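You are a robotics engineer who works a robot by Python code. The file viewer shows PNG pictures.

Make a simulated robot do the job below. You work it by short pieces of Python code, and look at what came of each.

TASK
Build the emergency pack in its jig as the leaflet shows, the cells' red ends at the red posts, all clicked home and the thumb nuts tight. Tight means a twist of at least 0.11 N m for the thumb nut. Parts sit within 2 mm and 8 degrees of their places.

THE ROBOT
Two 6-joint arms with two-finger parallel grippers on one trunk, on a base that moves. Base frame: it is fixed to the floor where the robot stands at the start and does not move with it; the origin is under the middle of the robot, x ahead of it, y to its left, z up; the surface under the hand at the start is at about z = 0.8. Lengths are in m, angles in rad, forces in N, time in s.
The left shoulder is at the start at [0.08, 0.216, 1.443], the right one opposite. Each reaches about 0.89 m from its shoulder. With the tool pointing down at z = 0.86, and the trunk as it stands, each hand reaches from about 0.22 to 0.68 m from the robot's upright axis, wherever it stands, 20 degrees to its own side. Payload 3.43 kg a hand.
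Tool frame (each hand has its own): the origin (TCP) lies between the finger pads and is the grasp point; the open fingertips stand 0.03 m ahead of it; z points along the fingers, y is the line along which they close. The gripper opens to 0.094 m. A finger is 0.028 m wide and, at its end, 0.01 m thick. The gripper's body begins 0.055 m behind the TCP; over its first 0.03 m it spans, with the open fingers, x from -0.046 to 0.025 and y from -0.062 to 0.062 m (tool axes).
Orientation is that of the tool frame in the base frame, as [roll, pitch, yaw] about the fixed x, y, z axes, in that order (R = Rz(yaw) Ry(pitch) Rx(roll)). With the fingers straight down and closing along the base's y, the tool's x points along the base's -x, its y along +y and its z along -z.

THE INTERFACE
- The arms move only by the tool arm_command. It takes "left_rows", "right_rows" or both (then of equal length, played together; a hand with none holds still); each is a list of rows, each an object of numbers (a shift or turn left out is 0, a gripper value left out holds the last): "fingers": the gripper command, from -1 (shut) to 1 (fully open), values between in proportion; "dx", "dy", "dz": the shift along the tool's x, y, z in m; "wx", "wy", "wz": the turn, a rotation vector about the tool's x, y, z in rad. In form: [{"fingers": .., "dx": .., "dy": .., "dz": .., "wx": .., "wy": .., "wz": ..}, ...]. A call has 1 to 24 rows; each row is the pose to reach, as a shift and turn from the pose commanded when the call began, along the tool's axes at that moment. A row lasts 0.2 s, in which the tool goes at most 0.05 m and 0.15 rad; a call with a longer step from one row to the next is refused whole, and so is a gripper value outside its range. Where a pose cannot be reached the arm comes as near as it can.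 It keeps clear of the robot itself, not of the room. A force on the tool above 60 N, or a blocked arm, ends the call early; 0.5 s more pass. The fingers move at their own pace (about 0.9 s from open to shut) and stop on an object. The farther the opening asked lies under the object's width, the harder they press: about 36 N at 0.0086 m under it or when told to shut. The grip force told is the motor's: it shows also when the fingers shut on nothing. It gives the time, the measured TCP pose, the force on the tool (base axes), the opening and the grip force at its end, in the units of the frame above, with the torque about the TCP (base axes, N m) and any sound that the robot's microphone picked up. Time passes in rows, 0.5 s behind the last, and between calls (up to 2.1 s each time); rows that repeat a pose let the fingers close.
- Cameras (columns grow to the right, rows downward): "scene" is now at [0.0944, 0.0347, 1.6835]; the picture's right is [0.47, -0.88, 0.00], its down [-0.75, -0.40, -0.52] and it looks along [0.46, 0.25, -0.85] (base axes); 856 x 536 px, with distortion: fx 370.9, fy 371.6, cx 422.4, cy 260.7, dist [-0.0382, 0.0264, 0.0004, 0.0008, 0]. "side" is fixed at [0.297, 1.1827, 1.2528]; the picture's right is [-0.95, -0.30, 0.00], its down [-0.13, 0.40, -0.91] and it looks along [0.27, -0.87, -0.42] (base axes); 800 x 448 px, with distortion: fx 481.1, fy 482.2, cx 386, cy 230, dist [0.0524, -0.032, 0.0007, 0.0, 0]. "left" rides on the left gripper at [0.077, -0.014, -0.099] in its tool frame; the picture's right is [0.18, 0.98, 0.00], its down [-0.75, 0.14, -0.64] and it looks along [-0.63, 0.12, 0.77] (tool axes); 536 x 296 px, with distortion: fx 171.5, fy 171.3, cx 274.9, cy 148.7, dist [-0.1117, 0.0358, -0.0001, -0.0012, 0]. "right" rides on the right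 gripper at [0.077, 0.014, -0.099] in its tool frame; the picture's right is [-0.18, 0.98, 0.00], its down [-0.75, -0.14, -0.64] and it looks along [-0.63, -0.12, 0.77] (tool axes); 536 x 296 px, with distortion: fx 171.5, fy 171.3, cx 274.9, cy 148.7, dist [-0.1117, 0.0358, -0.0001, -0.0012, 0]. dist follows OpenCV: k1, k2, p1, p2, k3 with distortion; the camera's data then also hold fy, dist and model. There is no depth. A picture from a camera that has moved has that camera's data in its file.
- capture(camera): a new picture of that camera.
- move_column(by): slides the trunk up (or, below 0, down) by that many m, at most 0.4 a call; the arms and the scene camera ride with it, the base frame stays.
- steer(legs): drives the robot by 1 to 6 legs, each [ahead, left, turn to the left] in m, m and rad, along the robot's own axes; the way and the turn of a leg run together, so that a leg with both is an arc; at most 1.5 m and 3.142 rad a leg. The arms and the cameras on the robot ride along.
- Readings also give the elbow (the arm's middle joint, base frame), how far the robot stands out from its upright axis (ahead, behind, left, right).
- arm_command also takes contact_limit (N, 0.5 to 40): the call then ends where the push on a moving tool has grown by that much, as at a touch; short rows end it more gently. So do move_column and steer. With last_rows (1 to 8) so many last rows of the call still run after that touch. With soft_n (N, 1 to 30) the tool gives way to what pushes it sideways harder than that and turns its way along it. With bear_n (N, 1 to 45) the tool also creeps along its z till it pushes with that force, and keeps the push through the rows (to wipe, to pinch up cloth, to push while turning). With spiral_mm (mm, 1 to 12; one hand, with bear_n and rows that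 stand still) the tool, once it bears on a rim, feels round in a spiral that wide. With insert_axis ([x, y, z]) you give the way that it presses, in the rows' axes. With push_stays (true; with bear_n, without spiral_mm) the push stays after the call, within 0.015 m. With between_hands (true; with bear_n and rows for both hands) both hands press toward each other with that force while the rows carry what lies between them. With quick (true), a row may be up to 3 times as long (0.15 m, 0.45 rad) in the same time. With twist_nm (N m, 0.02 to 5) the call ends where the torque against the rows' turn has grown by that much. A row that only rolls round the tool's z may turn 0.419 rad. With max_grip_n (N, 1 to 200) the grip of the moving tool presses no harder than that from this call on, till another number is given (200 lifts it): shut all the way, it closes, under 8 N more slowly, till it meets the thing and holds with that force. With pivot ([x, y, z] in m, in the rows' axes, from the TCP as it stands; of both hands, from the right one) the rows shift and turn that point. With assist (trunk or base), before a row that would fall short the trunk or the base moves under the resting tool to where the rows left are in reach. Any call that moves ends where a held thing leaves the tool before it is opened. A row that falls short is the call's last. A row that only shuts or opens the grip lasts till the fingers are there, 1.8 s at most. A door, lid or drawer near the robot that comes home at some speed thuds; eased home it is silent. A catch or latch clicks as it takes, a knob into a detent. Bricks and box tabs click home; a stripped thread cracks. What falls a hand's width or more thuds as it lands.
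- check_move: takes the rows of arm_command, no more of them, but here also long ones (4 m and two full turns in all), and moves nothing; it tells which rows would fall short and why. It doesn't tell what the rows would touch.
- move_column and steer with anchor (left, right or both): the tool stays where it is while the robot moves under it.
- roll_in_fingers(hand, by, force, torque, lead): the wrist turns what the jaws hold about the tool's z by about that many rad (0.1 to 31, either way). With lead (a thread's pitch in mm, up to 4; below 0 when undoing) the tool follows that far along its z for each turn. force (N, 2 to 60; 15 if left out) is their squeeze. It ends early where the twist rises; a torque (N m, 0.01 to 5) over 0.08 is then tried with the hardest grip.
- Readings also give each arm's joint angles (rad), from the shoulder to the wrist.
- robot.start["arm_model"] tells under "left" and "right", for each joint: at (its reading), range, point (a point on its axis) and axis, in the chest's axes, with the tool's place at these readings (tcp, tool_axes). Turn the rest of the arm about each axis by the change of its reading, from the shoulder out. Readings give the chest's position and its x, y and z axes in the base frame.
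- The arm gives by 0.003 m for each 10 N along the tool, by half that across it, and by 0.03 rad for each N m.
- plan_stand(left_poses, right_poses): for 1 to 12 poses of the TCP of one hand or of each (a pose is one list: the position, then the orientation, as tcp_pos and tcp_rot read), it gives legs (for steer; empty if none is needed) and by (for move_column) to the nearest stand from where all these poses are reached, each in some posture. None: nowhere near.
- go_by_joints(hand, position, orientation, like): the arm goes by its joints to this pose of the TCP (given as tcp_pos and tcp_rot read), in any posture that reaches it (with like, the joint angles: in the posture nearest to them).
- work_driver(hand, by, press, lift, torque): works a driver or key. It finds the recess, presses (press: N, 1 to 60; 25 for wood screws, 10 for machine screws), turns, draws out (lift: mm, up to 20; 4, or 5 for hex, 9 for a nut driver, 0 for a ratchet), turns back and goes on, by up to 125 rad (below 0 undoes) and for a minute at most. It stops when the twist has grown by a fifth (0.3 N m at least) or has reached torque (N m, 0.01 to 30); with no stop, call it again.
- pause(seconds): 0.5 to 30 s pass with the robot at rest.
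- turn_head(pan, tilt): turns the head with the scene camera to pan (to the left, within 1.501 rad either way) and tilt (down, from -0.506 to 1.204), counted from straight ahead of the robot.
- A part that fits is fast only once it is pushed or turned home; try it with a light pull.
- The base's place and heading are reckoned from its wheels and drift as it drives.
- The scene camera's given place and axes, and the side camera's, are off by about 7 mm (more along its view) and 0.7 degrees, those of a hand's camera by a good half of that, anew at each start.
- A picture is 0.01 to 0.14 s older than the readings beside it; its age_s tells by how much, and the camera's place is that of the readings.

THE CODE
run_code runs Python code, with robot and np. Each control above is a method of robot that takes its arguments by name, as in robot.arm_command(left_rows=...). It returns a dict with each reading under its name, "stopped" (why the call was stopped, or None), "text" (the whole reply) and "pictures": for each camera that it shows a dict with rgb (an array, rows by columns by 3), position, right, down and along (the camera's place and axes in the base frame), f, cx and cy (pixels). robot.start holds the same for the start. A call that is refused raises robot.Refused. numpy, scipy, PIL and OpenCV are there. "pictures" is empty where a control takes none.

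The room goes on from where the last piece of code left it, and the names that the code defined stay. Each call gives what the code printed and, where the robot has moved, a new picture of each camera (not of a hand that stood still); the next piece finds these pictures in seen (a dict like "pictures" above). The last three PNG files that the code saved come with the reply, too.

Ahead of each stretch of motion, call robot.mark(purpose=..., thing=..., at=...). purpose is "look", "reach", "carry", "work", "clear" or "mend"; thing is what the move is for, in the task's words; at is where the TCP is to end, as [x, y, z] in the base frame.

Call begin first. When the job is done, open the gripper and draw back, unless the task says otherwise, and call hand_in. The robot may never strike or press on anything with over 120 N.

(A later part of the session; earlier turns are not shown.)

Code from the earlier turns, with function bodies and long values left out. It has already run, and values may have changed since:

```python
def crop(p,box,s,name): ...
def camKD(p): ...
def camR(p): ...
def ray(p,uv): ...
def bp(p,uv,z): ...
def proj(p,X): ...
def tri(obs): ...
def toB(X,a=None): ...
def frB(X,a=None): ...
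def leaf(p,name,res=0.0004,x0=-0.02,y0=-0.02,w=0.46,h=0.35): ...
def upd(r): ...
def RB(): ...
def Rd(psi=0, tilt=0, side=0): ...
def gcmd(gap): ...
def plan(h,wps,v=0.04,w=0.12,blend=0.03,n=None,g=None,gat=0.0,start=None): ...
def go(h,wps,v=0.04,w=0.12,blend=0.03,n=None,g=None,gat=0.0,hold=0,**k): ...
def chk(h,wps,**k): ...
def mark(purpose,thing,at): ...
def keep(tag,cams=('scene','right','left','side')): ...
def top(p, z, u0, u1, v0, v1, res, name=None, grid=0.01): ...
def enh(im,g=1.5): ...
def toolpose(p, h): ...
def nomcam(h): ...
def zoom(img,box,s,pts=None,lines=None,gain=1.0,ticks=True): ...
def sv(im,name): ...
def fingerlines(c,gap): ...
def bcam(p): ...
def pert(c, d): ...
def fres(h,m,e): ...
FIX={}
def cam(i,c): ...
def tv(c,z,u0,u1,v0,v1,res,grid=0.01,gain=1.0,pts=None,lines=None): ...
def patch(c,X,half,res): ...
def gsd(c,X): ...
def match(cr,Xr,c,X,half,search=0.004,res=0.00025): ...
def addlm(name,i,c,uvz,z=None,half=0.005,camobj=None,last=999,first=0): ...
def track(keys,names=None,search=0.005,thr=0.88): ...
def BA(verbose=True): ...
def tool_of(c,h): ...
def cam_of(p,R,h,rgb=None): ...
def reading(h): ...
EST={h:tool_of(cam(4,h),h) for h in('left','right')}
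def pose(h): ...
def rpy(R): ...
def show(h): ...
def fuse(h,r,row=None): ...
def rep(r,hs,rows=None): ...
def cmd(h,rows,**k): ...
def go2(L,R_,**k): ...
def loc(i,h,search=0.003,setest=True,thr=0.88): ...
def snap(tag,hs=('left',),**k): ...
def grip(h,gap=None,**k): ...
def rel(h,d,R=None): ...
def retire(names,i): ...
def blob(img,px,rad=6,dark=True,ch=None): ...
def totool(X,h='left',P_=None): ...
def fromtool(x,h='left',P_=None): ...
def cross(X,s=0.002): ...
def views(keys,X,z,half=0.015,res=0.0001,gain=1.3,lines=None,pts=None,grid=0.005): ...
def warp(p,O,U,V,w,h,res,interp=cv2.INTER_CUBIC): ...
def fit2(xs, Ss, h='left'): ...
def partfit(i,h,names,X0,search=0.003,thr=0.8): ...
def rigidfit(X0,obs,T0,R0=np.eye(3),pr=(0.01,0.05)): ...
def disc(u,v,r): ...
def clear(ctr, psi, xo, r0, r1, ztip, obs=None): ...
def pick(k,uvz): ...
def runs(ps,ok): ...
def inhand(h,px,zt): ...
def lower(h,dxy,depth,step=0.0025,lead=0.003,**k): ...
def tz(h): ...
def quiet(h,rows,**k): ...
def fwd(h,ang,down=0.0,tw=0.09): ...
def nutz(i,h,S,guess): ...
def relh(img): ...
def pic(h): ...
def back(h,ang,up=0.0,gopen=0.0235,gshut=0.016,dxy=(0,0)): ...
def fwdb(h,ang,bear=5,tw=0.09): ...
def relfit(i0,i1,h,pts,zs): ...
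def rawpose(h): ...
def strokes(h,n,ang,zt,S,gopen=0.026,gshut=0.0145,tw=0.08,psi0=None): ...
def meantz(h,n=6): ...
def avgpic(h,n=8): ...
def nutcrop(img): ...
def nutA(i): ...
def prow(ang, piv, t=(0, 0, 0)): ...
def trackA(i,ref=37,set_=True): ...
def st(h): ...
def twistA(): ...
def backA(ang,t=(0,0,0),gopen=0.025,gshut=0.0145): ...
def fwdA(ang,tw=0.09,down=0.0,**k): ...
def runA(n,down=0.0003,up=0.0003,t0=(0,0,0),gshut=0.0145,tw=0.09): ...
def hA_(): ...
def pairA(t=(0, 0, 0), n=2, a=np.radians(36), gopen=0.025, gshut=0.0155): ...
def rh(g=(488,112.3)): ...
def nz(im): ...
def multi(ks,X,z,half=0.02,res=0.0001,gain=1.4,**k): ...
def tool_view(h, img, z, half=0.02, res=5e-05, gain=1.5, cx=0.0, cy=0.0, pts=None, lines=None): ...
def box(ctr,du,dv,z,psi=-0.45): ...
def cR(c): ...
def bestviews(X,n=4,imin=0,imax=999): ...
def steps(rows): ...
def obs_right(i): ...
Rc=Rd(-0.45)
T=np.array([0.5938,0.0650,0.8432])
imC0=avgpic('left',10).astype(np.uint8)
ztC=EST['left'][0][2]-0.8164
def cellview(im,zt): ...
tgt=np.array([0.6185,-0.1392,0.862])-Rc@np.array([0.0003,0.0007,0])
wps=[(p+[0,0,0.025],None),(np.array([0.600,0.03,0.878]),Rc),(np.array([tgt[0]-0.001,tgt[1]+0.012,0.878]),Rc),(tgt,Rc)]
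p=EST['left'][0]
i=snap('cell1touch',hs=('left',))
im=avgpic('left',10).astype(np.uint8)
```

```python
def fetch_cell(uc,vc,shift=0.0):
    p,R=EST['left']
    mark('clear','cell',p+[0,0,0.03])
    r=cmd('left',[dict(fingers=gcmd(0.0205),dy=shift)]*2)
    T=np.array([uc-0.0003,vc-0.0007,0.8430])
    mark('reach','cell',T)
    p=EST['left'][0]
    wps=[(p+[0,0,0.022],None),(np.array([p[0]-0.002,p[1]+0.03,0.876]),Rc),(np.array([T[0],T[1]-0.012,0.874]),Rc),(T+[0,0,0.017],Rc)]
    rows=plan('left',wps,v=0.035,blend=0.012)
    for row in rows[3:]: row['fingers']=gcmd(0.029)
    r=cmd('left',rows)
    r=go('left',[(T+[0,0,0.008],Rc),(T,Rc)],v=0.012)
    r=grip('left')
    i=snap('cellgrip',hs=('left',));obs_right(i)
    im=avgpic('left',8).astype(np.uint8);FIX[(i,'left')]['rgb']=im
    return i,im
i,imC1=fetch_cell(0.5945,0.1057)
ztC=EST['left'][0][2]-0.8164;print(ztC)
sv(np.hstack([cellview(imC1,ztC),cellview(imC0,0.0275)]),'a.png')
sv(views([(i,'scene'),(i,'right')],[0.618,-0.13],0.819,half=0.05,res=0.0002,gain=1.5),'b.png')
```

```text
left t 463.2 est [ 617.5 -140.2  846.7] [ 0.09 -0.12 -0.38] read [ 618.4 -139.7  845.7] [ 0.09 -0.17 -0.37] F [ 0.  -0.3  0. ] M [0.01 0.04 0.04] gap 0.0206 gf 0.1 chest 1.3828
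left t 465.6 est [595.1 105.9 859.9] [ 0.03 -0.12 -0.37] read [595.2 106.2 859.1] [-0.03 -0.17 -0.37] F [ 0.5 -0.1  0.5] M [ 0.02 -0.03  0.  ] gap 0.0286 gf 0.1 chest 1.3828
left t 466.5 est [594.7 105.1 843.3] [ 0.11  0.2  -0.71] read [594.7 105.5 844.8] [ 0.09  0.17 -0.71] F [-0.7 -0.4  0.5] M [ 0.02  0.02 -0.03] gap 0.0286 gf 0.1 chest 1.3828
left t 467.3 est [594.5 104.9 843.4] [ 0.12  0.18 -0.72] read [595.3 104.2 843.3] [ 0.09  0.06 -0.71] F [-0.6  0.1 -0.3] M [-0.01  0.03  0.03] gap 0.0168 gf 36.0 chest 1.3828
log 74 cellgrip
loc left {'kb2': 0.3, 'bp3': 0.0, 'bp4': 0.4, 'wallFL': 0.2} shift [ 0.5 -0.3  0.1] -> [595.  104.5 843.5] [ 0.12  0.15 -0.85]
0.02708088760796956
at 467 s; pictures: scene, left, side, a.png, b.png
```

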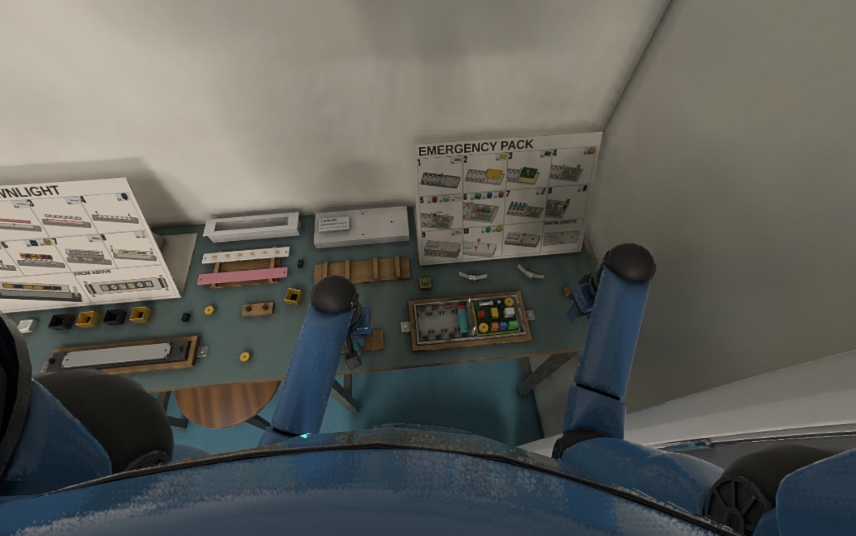

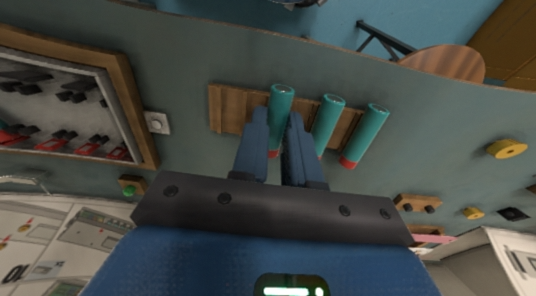

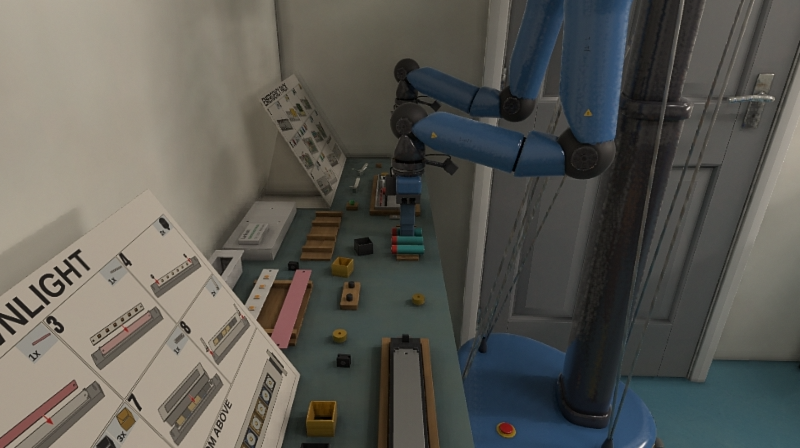

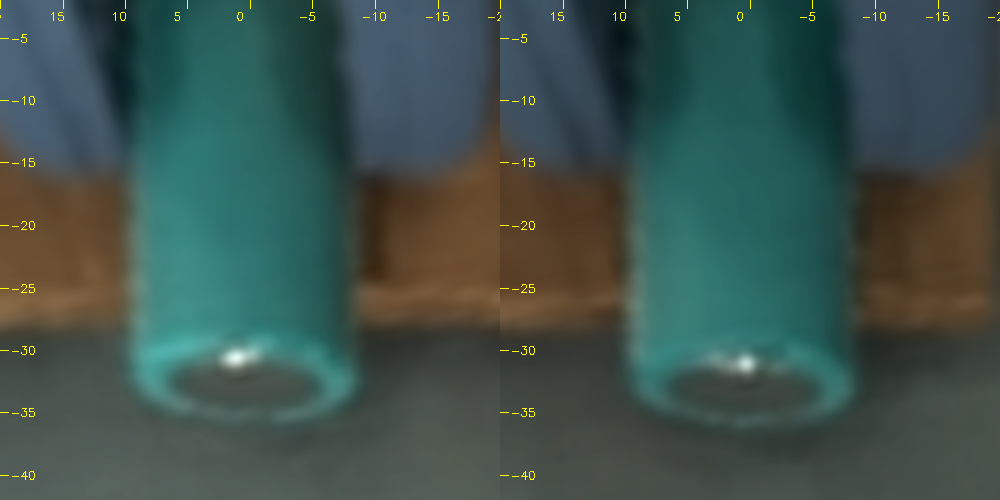

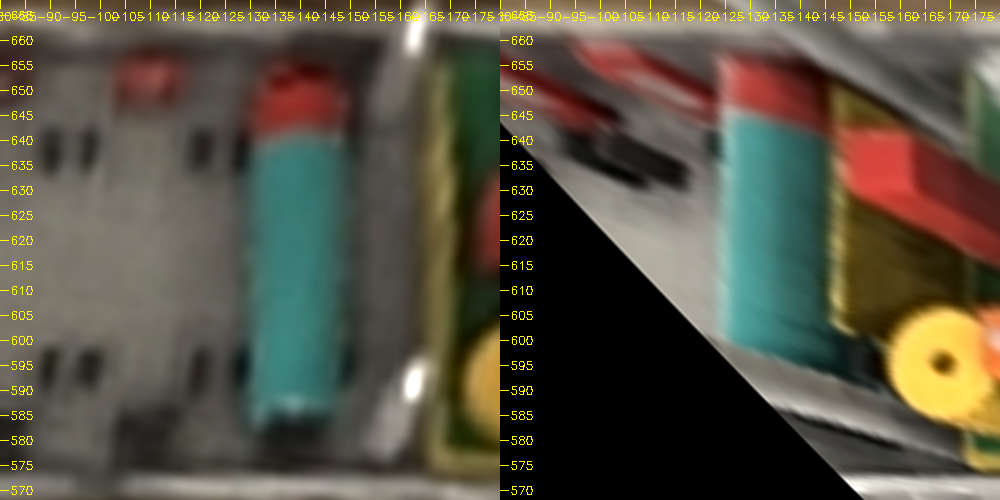

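```python
def carry_cell(ub,vb,xe,R=None,z=0.862):
    R=Rc if R is None else R
    tgt=np.array([ub,vb,z-0.0272])-R@np.array([xe-0.0325,0.0007,0.0272])
    mark('carry','cell',[tgt[0],tgt[1],tgt[2]-0.016])
    p=EST['left'][0]
    wps=[(p+[0,0,0.025],None),(np.array([p[0]+0.005,p[1]-0.035,0.879]),Rc),(np.array([tgt[0]-0.001,tgt[1]+0.012,0.878]),R),(tgt,R)]
    r=go('left',wps,v=0.035,blend=0.015,hold=1)
    i=snap('cellhover',hs=('left',));obs_right(i)
    im=avgpic('left',10).astype(np.uint8);FIX[(i,'left')]['rgb']=im
    print('cell near end',(fromtool([xe,0.0007,0.0272])*1000).round(1),'mid',(fromtool([xe-0.0325,0.0007,0.0272])*1000).round(1))
    sv(np.hstack([cellview(im,0.0272),tv(cam(i,'left'),0.817,0.570,0.620,vb-0.035,vb+0.035,0.0001,0.005,1.6)]),'a.png')
    return i
i=carry_cell(0.6186,-0.1094,0.0323)
```

```text
left t 469.9 est [ 617.9 -110.1  860.8] [ 0.17  0.04 -0.21] read [ 617.5 -110.5  861.3] [ 0.09  0.   -0.25] F [-0.4 -0.3  0.7] M [ 0.04 -0.01  0.  ] gap 0.0168 gf 36.0 chest 1.3828
log 75 cellhover
loc left {'jigFR': 0.2, 'bp1': 0.4, 'bp2': 1.1, 'st3': 1.2, 'bp3': 0.1, 'bp4': 0.2, 'jigNL': 0.6, 'boltL': 0.5, 'wallNL': 0.4, 'wallFL': 0.3, 'wallFR': 0.4, 'wallNR': 0.3} shift [-0.8 -0.1 -0.5] -> [ 617.1 -110.1  860.3] [ 0.09  0.09 -0.2 ]
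cell near end [ 584.8 -109.3  833.1] mid [ 617.3 -109.4  833.1]
at 470 s; pictures: scene, left, side, a.png
```

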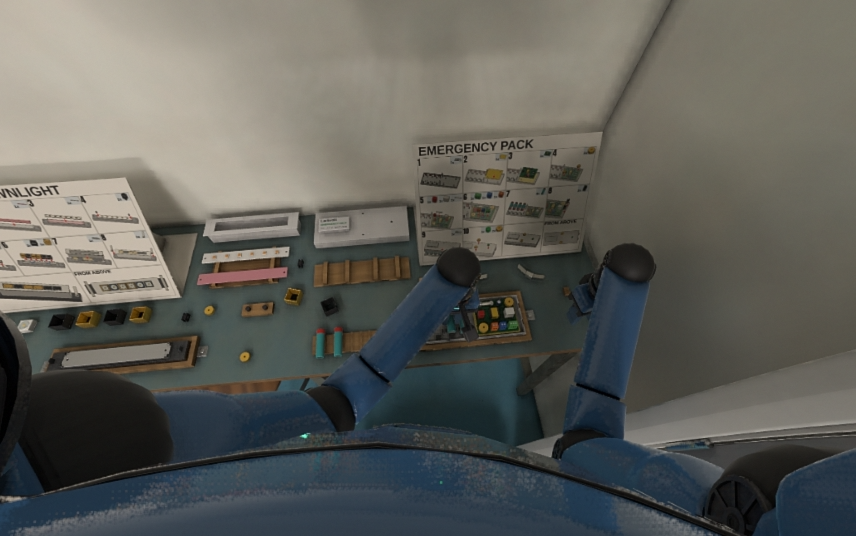

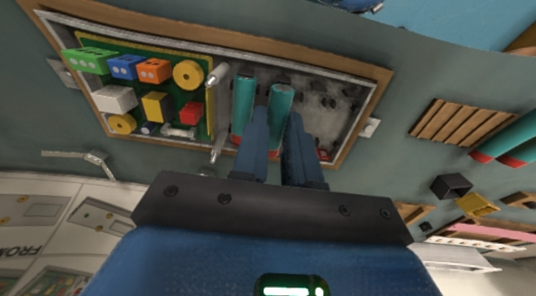

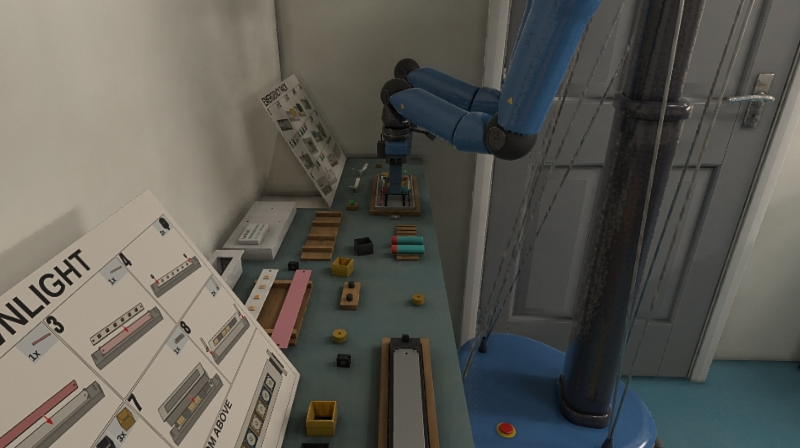

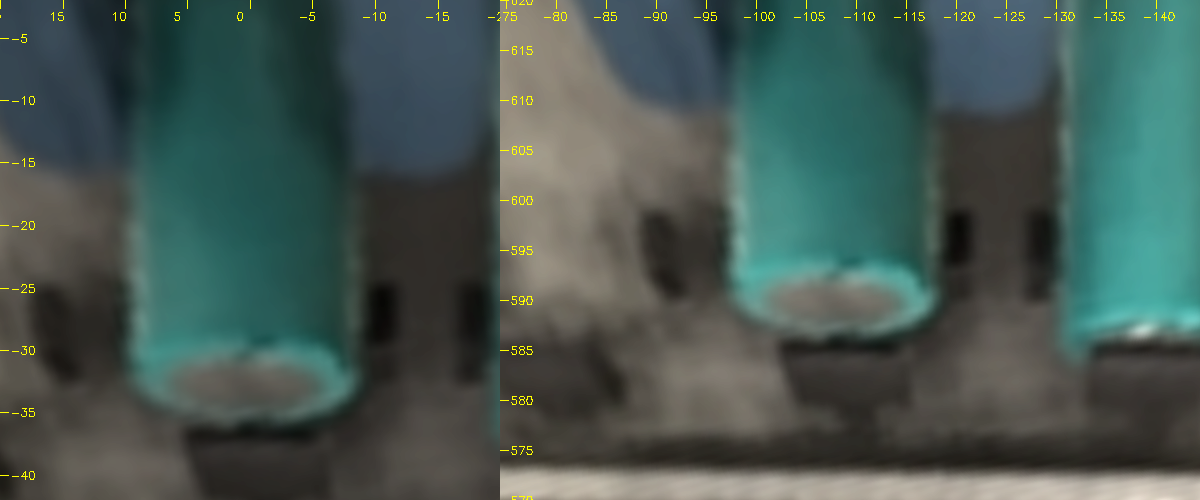

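```python
def seat_cell(d,depth,vb):
    p=EST['left'][0]
    mark('work','cell',p+[d[0],d[1],-(depth-0.006)])
    r=lower('left',d,depth,step=0.003,contact_limit=10)
    i=snap('celltouch',hs=('left',));obs_right(i)
    im=avgpic('left',10).astype(np.uint8);FIX[(i,'left')]['rgb']=im
    sv(np.hstack([cellview(im,0.0272),tv(cam(i,'left'),0.817,0.570,0.620,vb-0.035,vb+0.035,0.0001,0.005,1.6)]),'a.png')
    return r
r=seat_cell((0.001,0.0),0.021,-0.1094)
```

```text
>> stopped in row 9 (left hand): the force on the tool changed by as much as was asked; the commanded pose now lies on the row's line, as far along as the tool got ['heard: snap', "stopped in row 9 (left hand): the force on the tool changed by as much as was asked; the commanded pose now lies on the row's line, as far along as the tool got"]
left t 472.4 est [ 618.2 -110.2  845.8] [ 0.14  0.05 -0.14] read [ 618.6 -110.2  845.3] [ 0.09  0.   -0.08] F [-0.7  1.7  0.3] M [-0.01  0.06 -0.04] gap 0.0168 gf 36.1 chest 1.3827
log 76 celltouch
loc left {'bp1': 0.3, 'bp2': 3.8, 'st3': 0.8, 'bp3': 0.2, 'bp4': 0.2, 'jigNL': 0.6, 'boltL': 0.3, 'wallNL': 0.5, 'wallFR': 0.6} shift [-0.3 -0.1  0.5] -> [ 617.8 -110.3  846.3] [ 0.11  0.13 -0.16]
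at 472 s; pictures: scene, left, side, a.png
```

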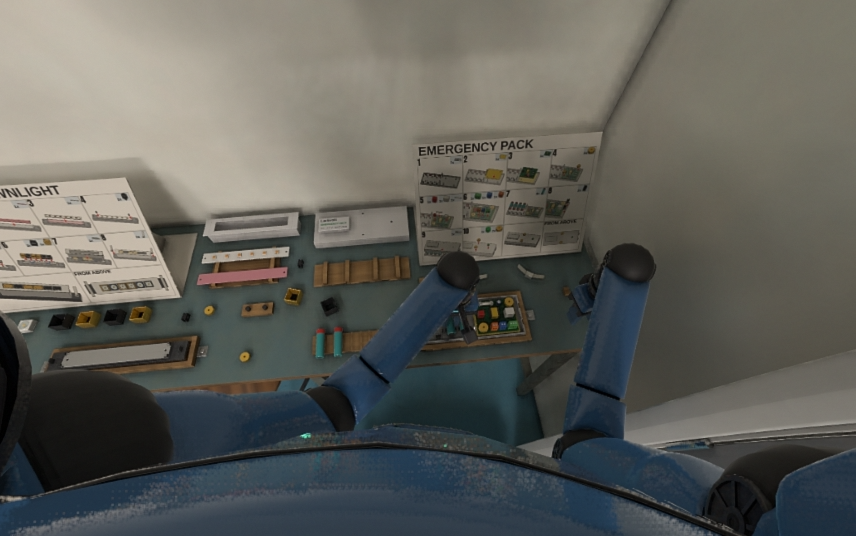

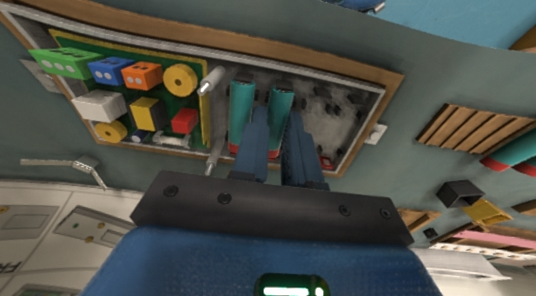

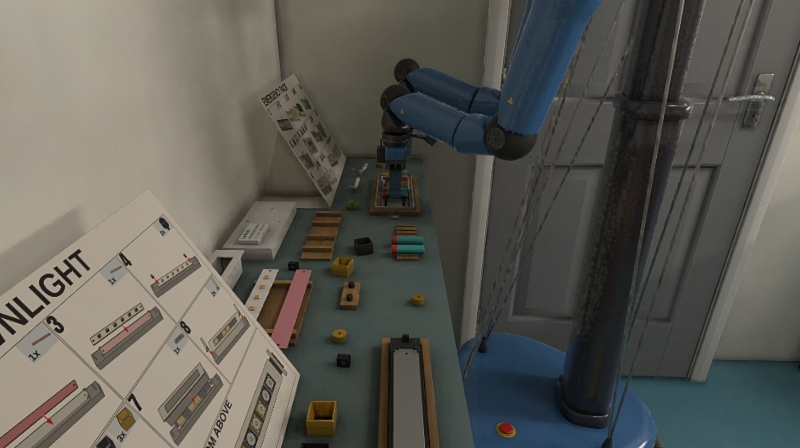

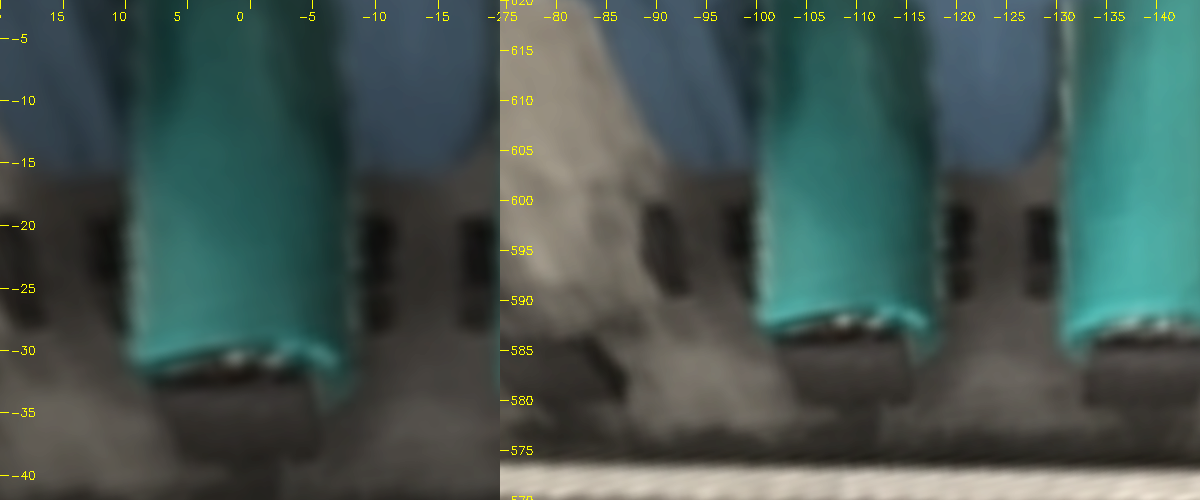

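```python
i,imC2=fetch_cell(0.5948,0.1461,shift=0.0013)
print(EST['left'][0][2]-0.8164)
sv(np.hstack([cellview(imC2,0.0272),cellview(imC1,0.0272)]),'a.png')
sv(views([(i,'scene'),(i,'right')],[0.618,-0.11],0.819,half=0.05,res=0.0002,gain=1.5),'b.png')
```

```text
left t 473.3 est [ 618.3 -109.1  846.3] [ 0.12  0.1  -0.14] read [ 618.8 -109.4  846.2] [ 0.09  0.11 -0.08] F [-0.5 -0.  -0.2] M [0.02 0.03 0.03] gap 0.0206 gf 0.2 chest 1.3828
left t 475.9 est [595.5 145.3 858.9] [-0.04  0.09 -0.63] read [596.5 145.7 858.1] [-0.15  0.11 -0.65] F [-0.4  0.2  0.4] M [ 0.01  0.01 -0.01] gap 0.0288 gf 0.0 chest 1.3828
left t 477.0 est [595.1 145.7 843. ] [ 0.01  0.02 -0.51] read [596.6 146.6 842.7] [-0.02  0.   -0.54] F [1.4 0.4 0.1] M [-0.03 -0.   -0.01] gap 0.0288 gf 0.1 chest 1.3828
left t 477.7 est [595.6 145.9 842.8] [-0.07  0.05 -0.17] read [596.6 146.5 842.5] [-0.03  0.   -0.2 ] F [-0.   1.3 -0.4] M [ 0.01  0.02 -0.01] gap 0.0164 gf 36.2 chest 1.3828
log 77 cellgrip
loc left {'bp3': 0.5, 'bp4': 0.2, 'wallFL': 0.3} shift [-0.1  0.5  0.1] -> [595.5 146.3 842.8] [-0.05  0.03 -0.17]
0.02642766144552544
at 478 s; pictures: scene, left, side, a.png, b.png
```

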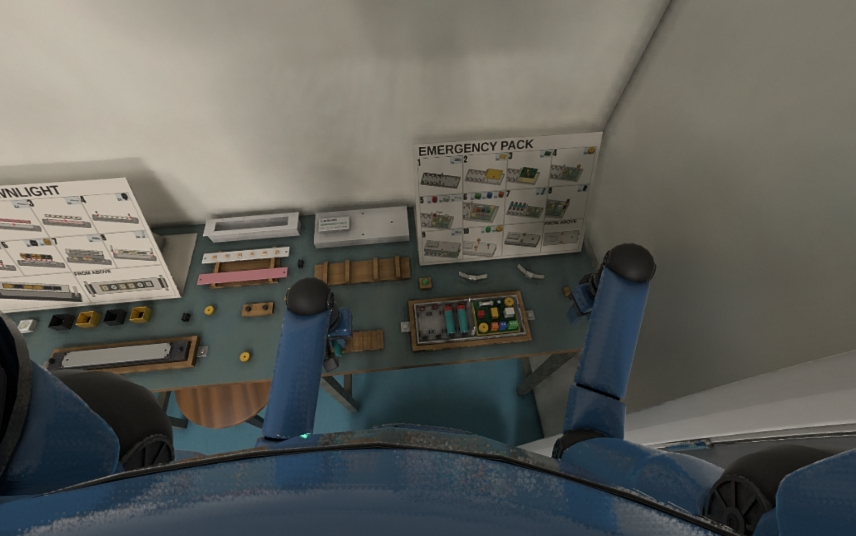

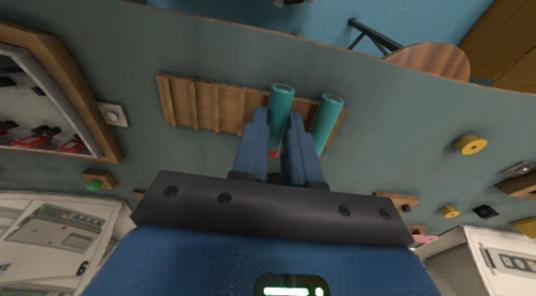

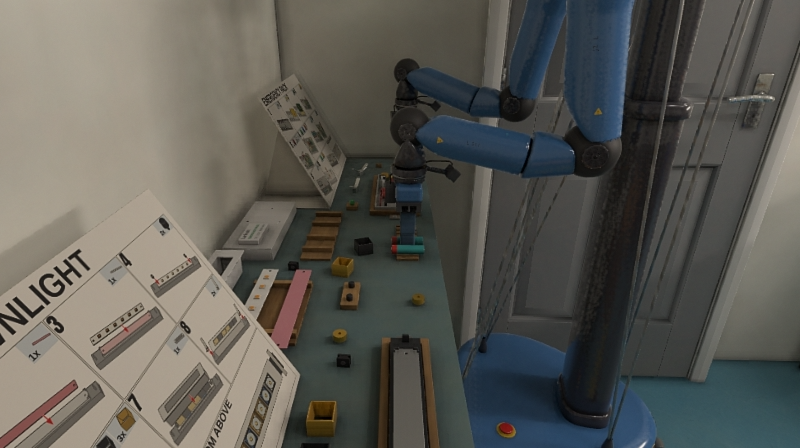

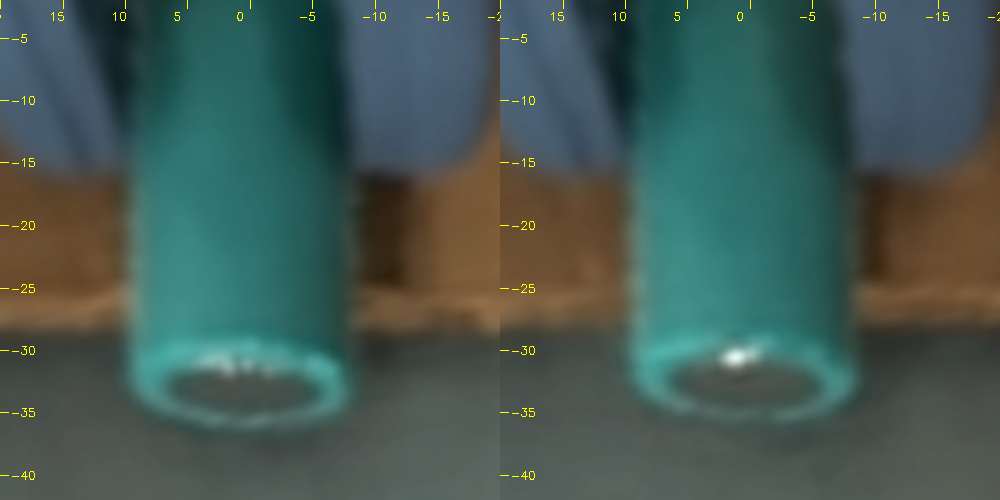

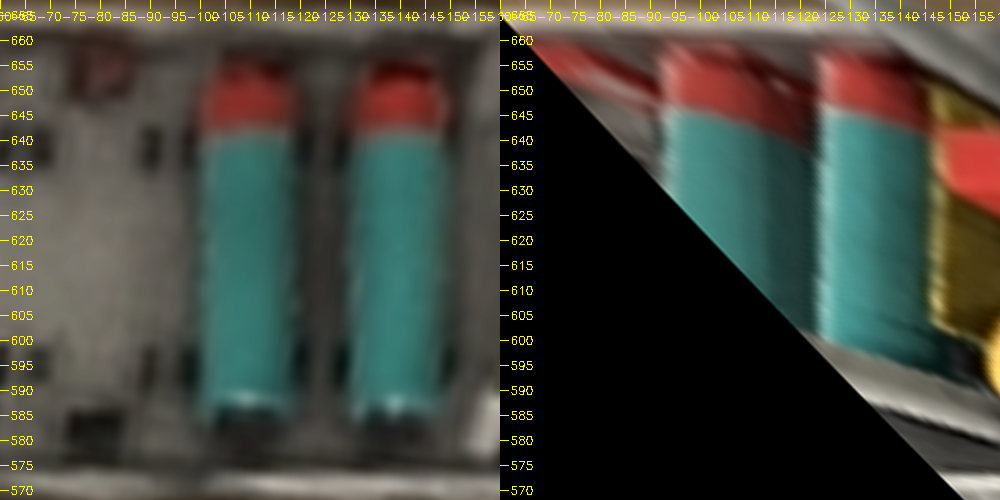

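```python
i=carry_cell(0.6190,-0.0793,0.0330)
```

```text
left t 480.1 est [619.4 -81.2 862.6] [-0.   -0.07 -0.55] read [619.1 -81.1 862.4] [-0.09 -0.11 -0.6 ] F [-0.3 -0.9 -0.5] M [-0.02 -0.   -0.01] gap 0.0164 gf 35.9 chest 1.3828
log 78 cellhover
loc left {'bp1': 0.3, 'bp3': 0.4, 'bp4': 0.1, 'jigNL': 0.3, 'boltL': 0.2, 'wallNL': 0.5, 'wallFR': 0.8} shift [-1.  -0.7  0.1] -> [618.4 -81.9 862.7] [-0.06 -0.02 -0.63]
cell near end [585.4 -80.9 835.5] mid [617.9 -81.2 835.5]
at 480 s; pictures: scene, left, side, a.png
```

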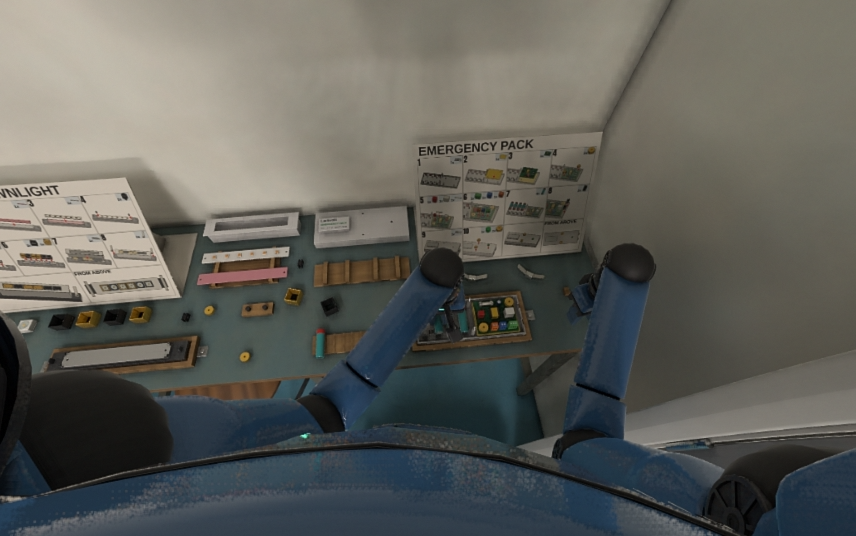

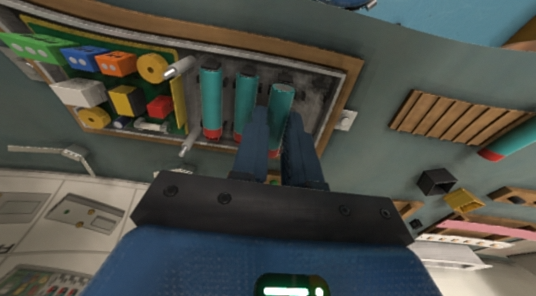

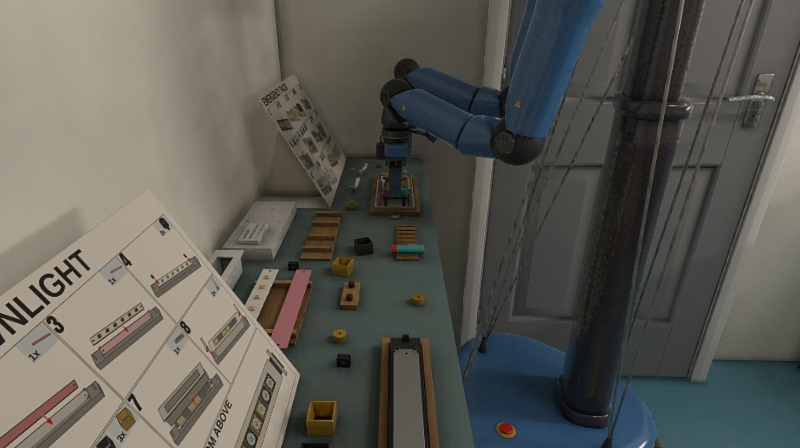

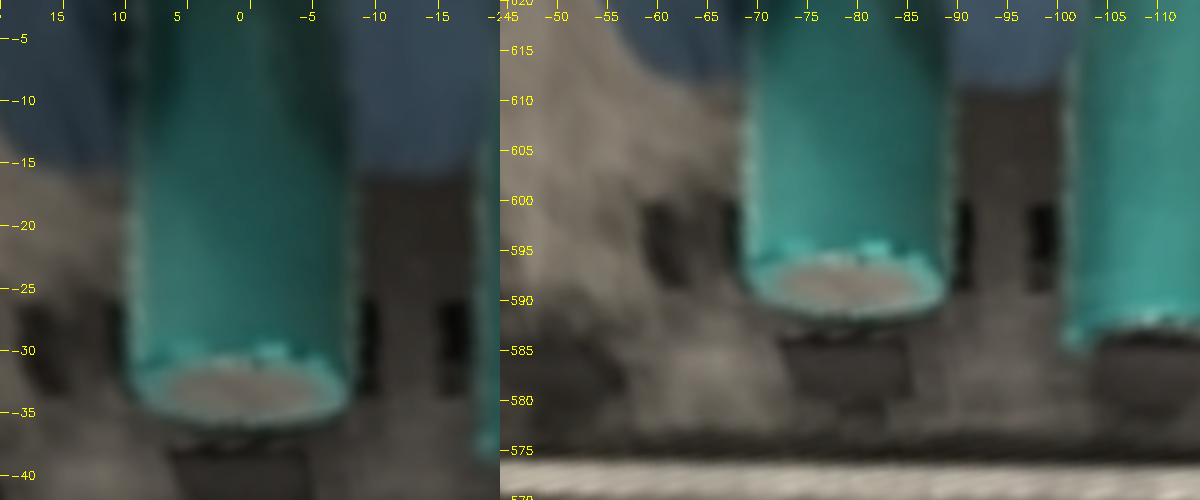

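```python
r=seat_cell((0.0009,0.0015),0.0235,-0.0793)
```

```text
>> stopped in row 9 (left hand): the force on the tool changed by as much as was asked; the commanded pose now lies on the row's line, as far along as the tool got ['heard: snap', "stopped in row 9 (left hand): the force on the tool changed by as much as was asked; the commanded pose now lies on the row's line, as far along as the tool got"]
left t 482.4 est [618.8 -80.2 845.8] [ 0.01  0.06 -0.6 ] read [619.1 -79.1 844.8] [ 0.03  0.   -0.6 ] F [ 0.4 -0.3  0.8] M [-0.03  0.03 -0.04] gap 0.0164 gf 36.3 chest 1.3827
log 79 celltouch
loc left {'bp3': 0.2, 'bp4': 0.2, 'jigNL': 0.3, 'boltL': 0.5, 'wallNL': 0.6} shift [-0.1  0.   0.1] -> [618.7 -80.2 845.9] [ 0.01  0.05 -0.61]
at 482 s; pictures: scene, left, side, a.png
```

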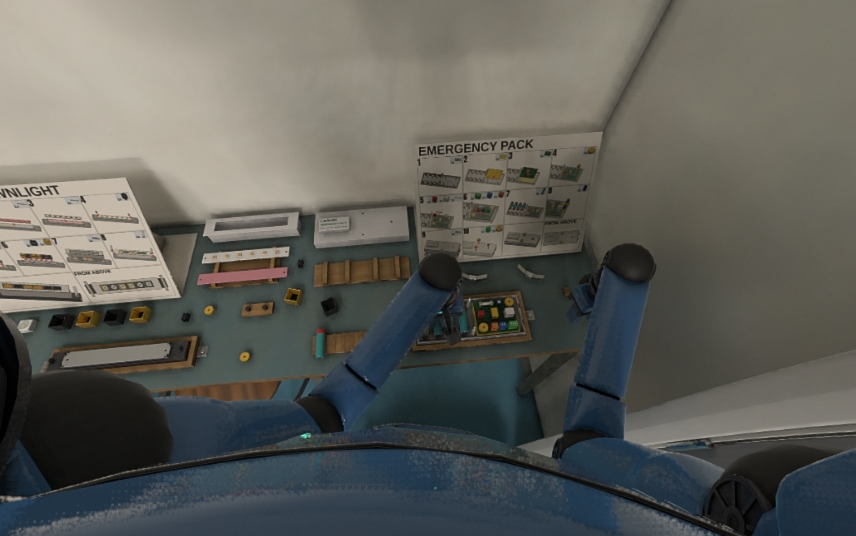

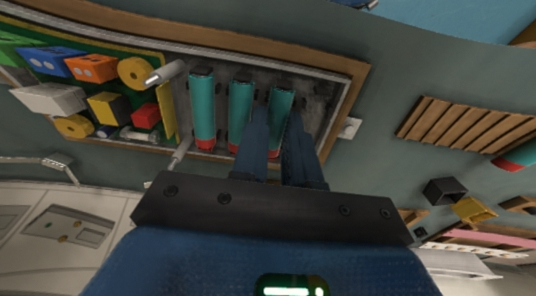

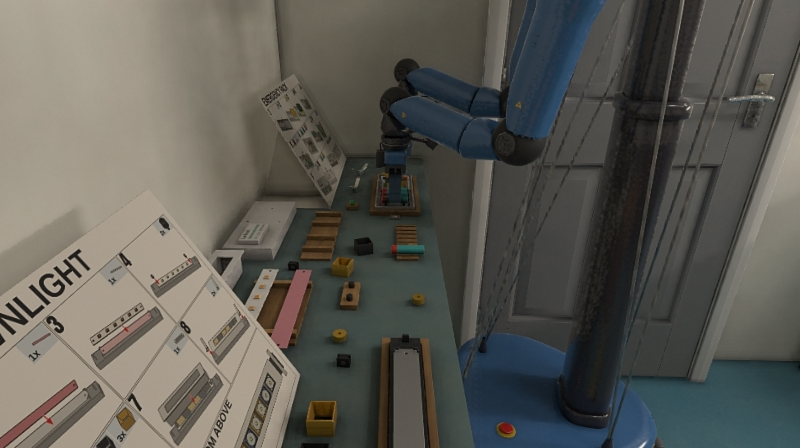

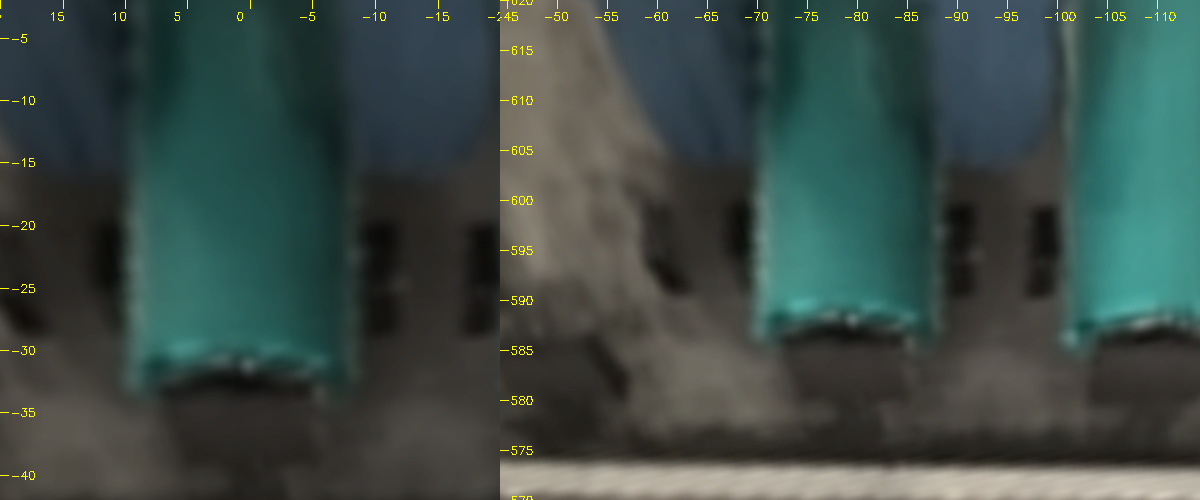

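```python
i,imC3=fetch_cell(0.5950,0.1863,shift=0.0013)
print(EST['left'][0][2]-0.8164)
sv(np.hstack([cellview(imC3,0.0272),cellview(imC1,0.0272)]),'a.png')
sv(views([(i,'scene'),(79,'left')],[0.618,-0.07],0.819,half=0.05,res=0.0002,gain=1.5),'b.png')
```

```text
left t 483.3 est [618.9 -78.7 845.8] [ 0.02  0.05 -0.63] read [619.1 -77.7 845.2] [ 0.03  0.   -0.6 ] F [-0.2 -0.4  0.1] M [-0.01  0.    0.  ] gap 0.0206 gf 0.0 chest 1.3845
left t 485.9 est [595.  186.  858.9] [-0.16  0.01 -0.62] read [595.5 186.7 858.5] [-0.15  0.   -0.6 ] F [0.  0.4 1. ] M [-0.04  0.04  0.  ] gap 0.0285 gf 0.0 chest 1.3845
left t 486.8 est [594.8 185.7 843.6] [-0.13  0.07 -0.18] read [595.3 186.4 843.8] [-0.26  0.11 -0.14] F [-0.7  0.  -0.6] M [ 0.01 -0.   -0.03] gap 0.0285 gf 0.0 chest 1.3845
left t 487.6 est [594.9 185.7 843.7] [-0.13  0.07 -0.18] read [595.4 186.4 843.6] [-0.26  0.11 -0.14] F [-0.8 -0.4  0.2] M [ 0.02  0.02 -0.01] gap 0.0164 gf 36.1 chest 1.3845
log 80 cellgrip
loc left {'bp3': 0.4, 'bp4': 0.5, 'boltL': 0.3, 'wallFL': 0.9} shift [-0.3  0.2  0. ] -> [594.6 185.8 843.7] [-0.14  0.04 -0.25]
0.027311190771308613
at 488 s; pictures: scene, left, side, a.png, b.png
```

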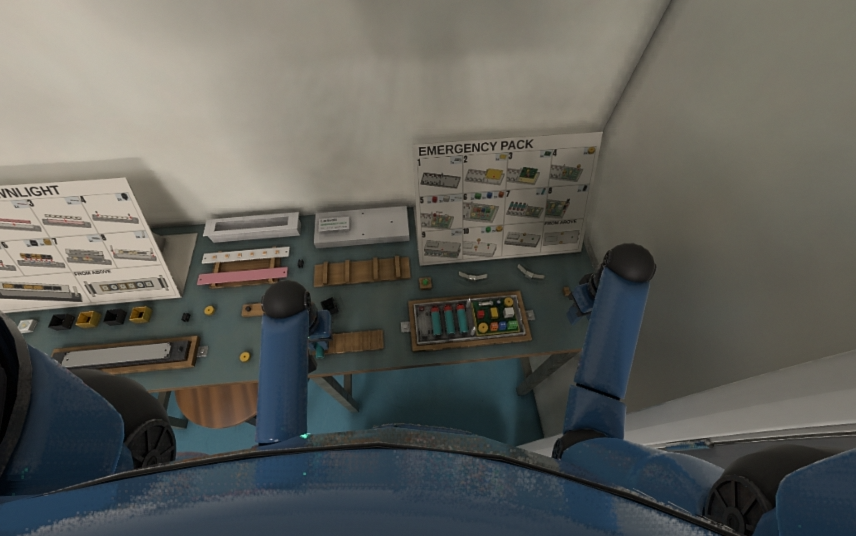

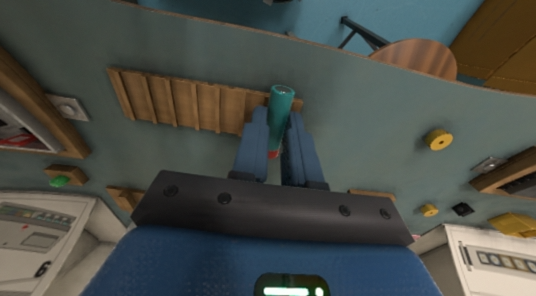

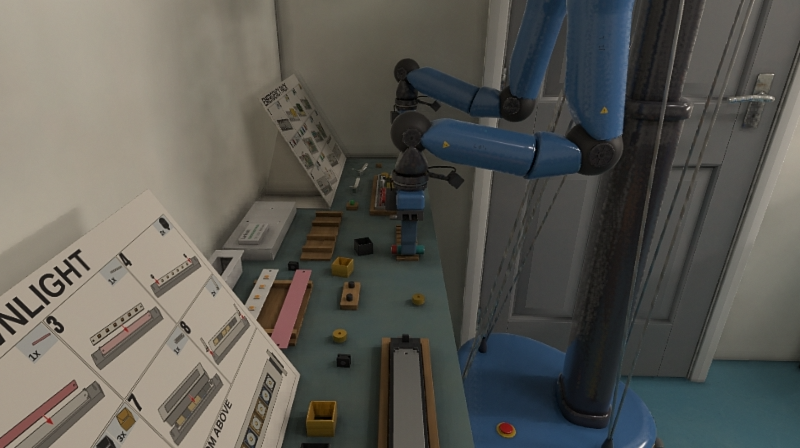

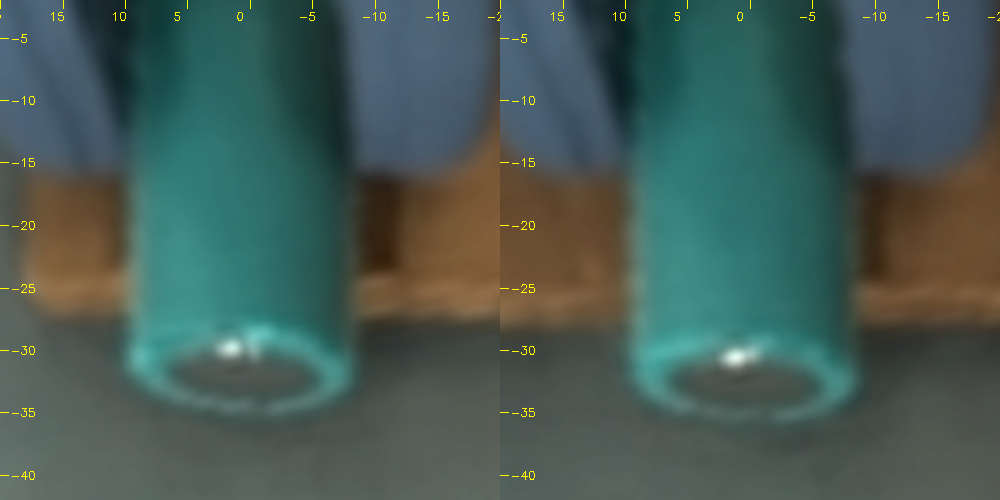

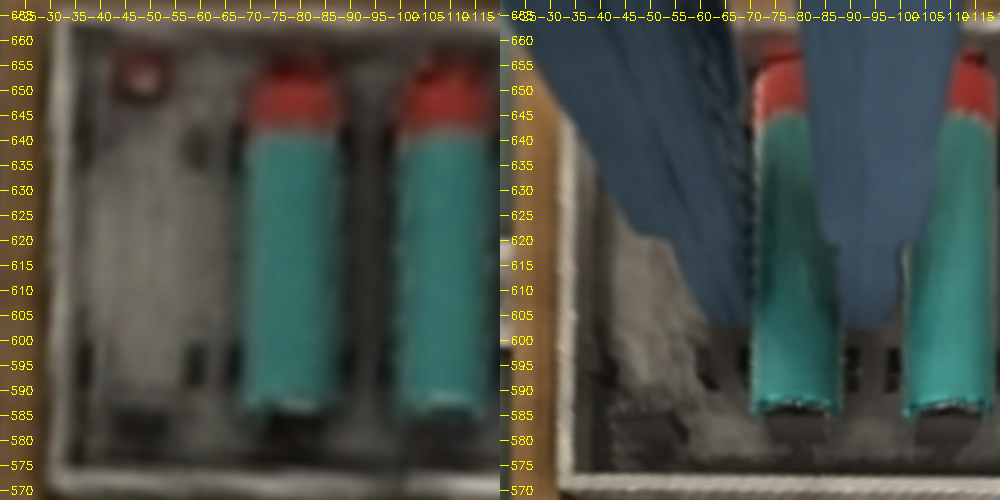

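```python
Rl=Rd(-0.45,0,13)
i=carry_cell(0.6194,-0.0493,0.0317,R=Rl,z=0.8625)
```

```text
left t 490.2 est [617.4 -55.3 859.6] [13.02 -0.34 -0.58] read [617.1 -55.2 858.7] [13.04 -0.46 -0.6 ] F [-1.2 -0.2 -0.9] M [-0.01  0.    0.01] gap 0.0164 gf 36.0 chest 1.3845
log 81 cellhover
loc left {'st2': 0.3, 'bp3': 0.2, 'bp4': 0.1, 'jigNL': 0.2, 'boltL': 0.4} shift [ 0.2  0.2 -0.7] -> [617.6 -55.2 858.9] [12.99 -0.35 -0.43]
cell near end [586.1 -48.1 832.4] mid [618.6 -48.4 832.6]
at 490 s; pictures: scene, left, side, a.png
```

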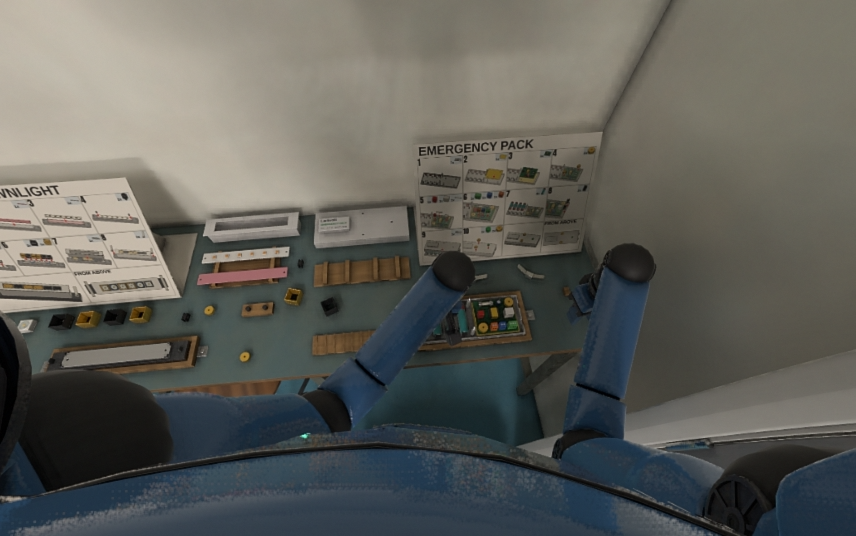

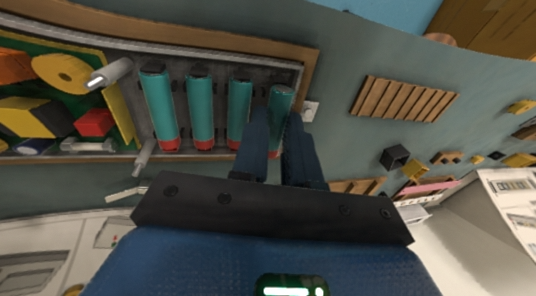

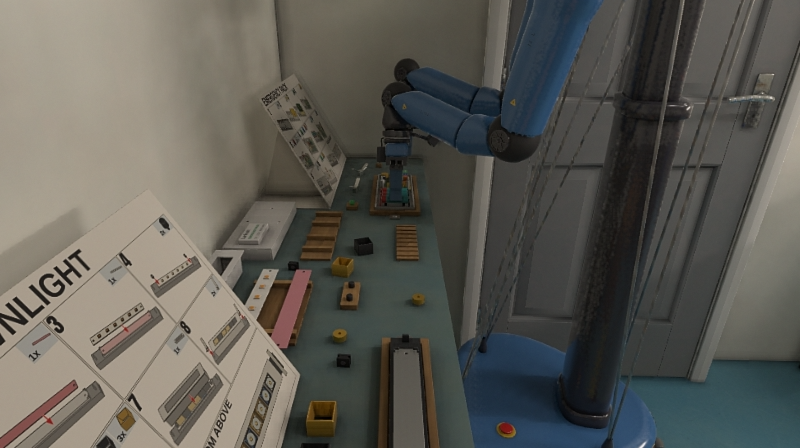

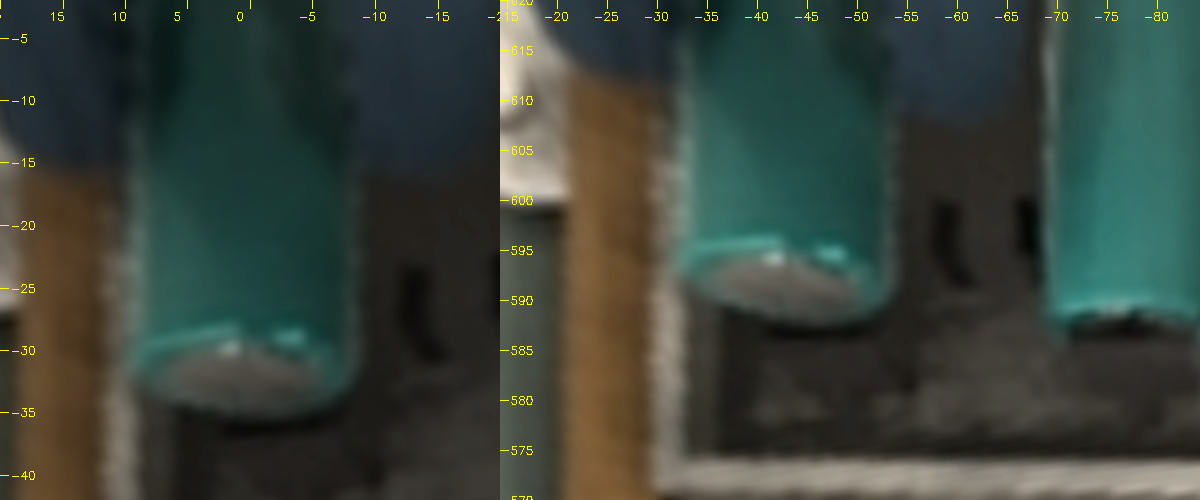

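```python
r=seat_cell((0.0002,-0.0004),0.020,-0.0493)
print((fromtool([0,0.0007,0.0272])*1000).round(1))
```

```text
>> stopped in row 8 (left hand): the force on the tool changed by as much as was asked; the commanded pose now lies on the row's line, as far along as the tool got ['heard: snap', "stopped in row 8 (left hand): the force on the tool changed by as much as was asked; the commanded pose now lies on the row's line, as far along as the tool got"]
left t 492.5 est [617.4 -55.2 845.9] [13.18 -0.22 -0.54] read [617.3 -54.9 844.9] [13.1  -0.29 -0.48] F [0.8 0.2 0.6] M [0.01 0.16 0.03] gap 0.0164 gf 36.0 chest 1.3844
log 82 celltouch
loc left {'st2': 0.4, 'bp3': 0.3, 'bp4': 0.2, 'jigNL': 0.2, 'boltL': 0.6} shift [ 0.3 -0.4 -0.5] -> [617.8 -55.6 845.4] [13.09 -0.25 -0.4 ]
[618.  -48.7 819.1]
at 493 s; pictures: scene, left, side, a.png
```

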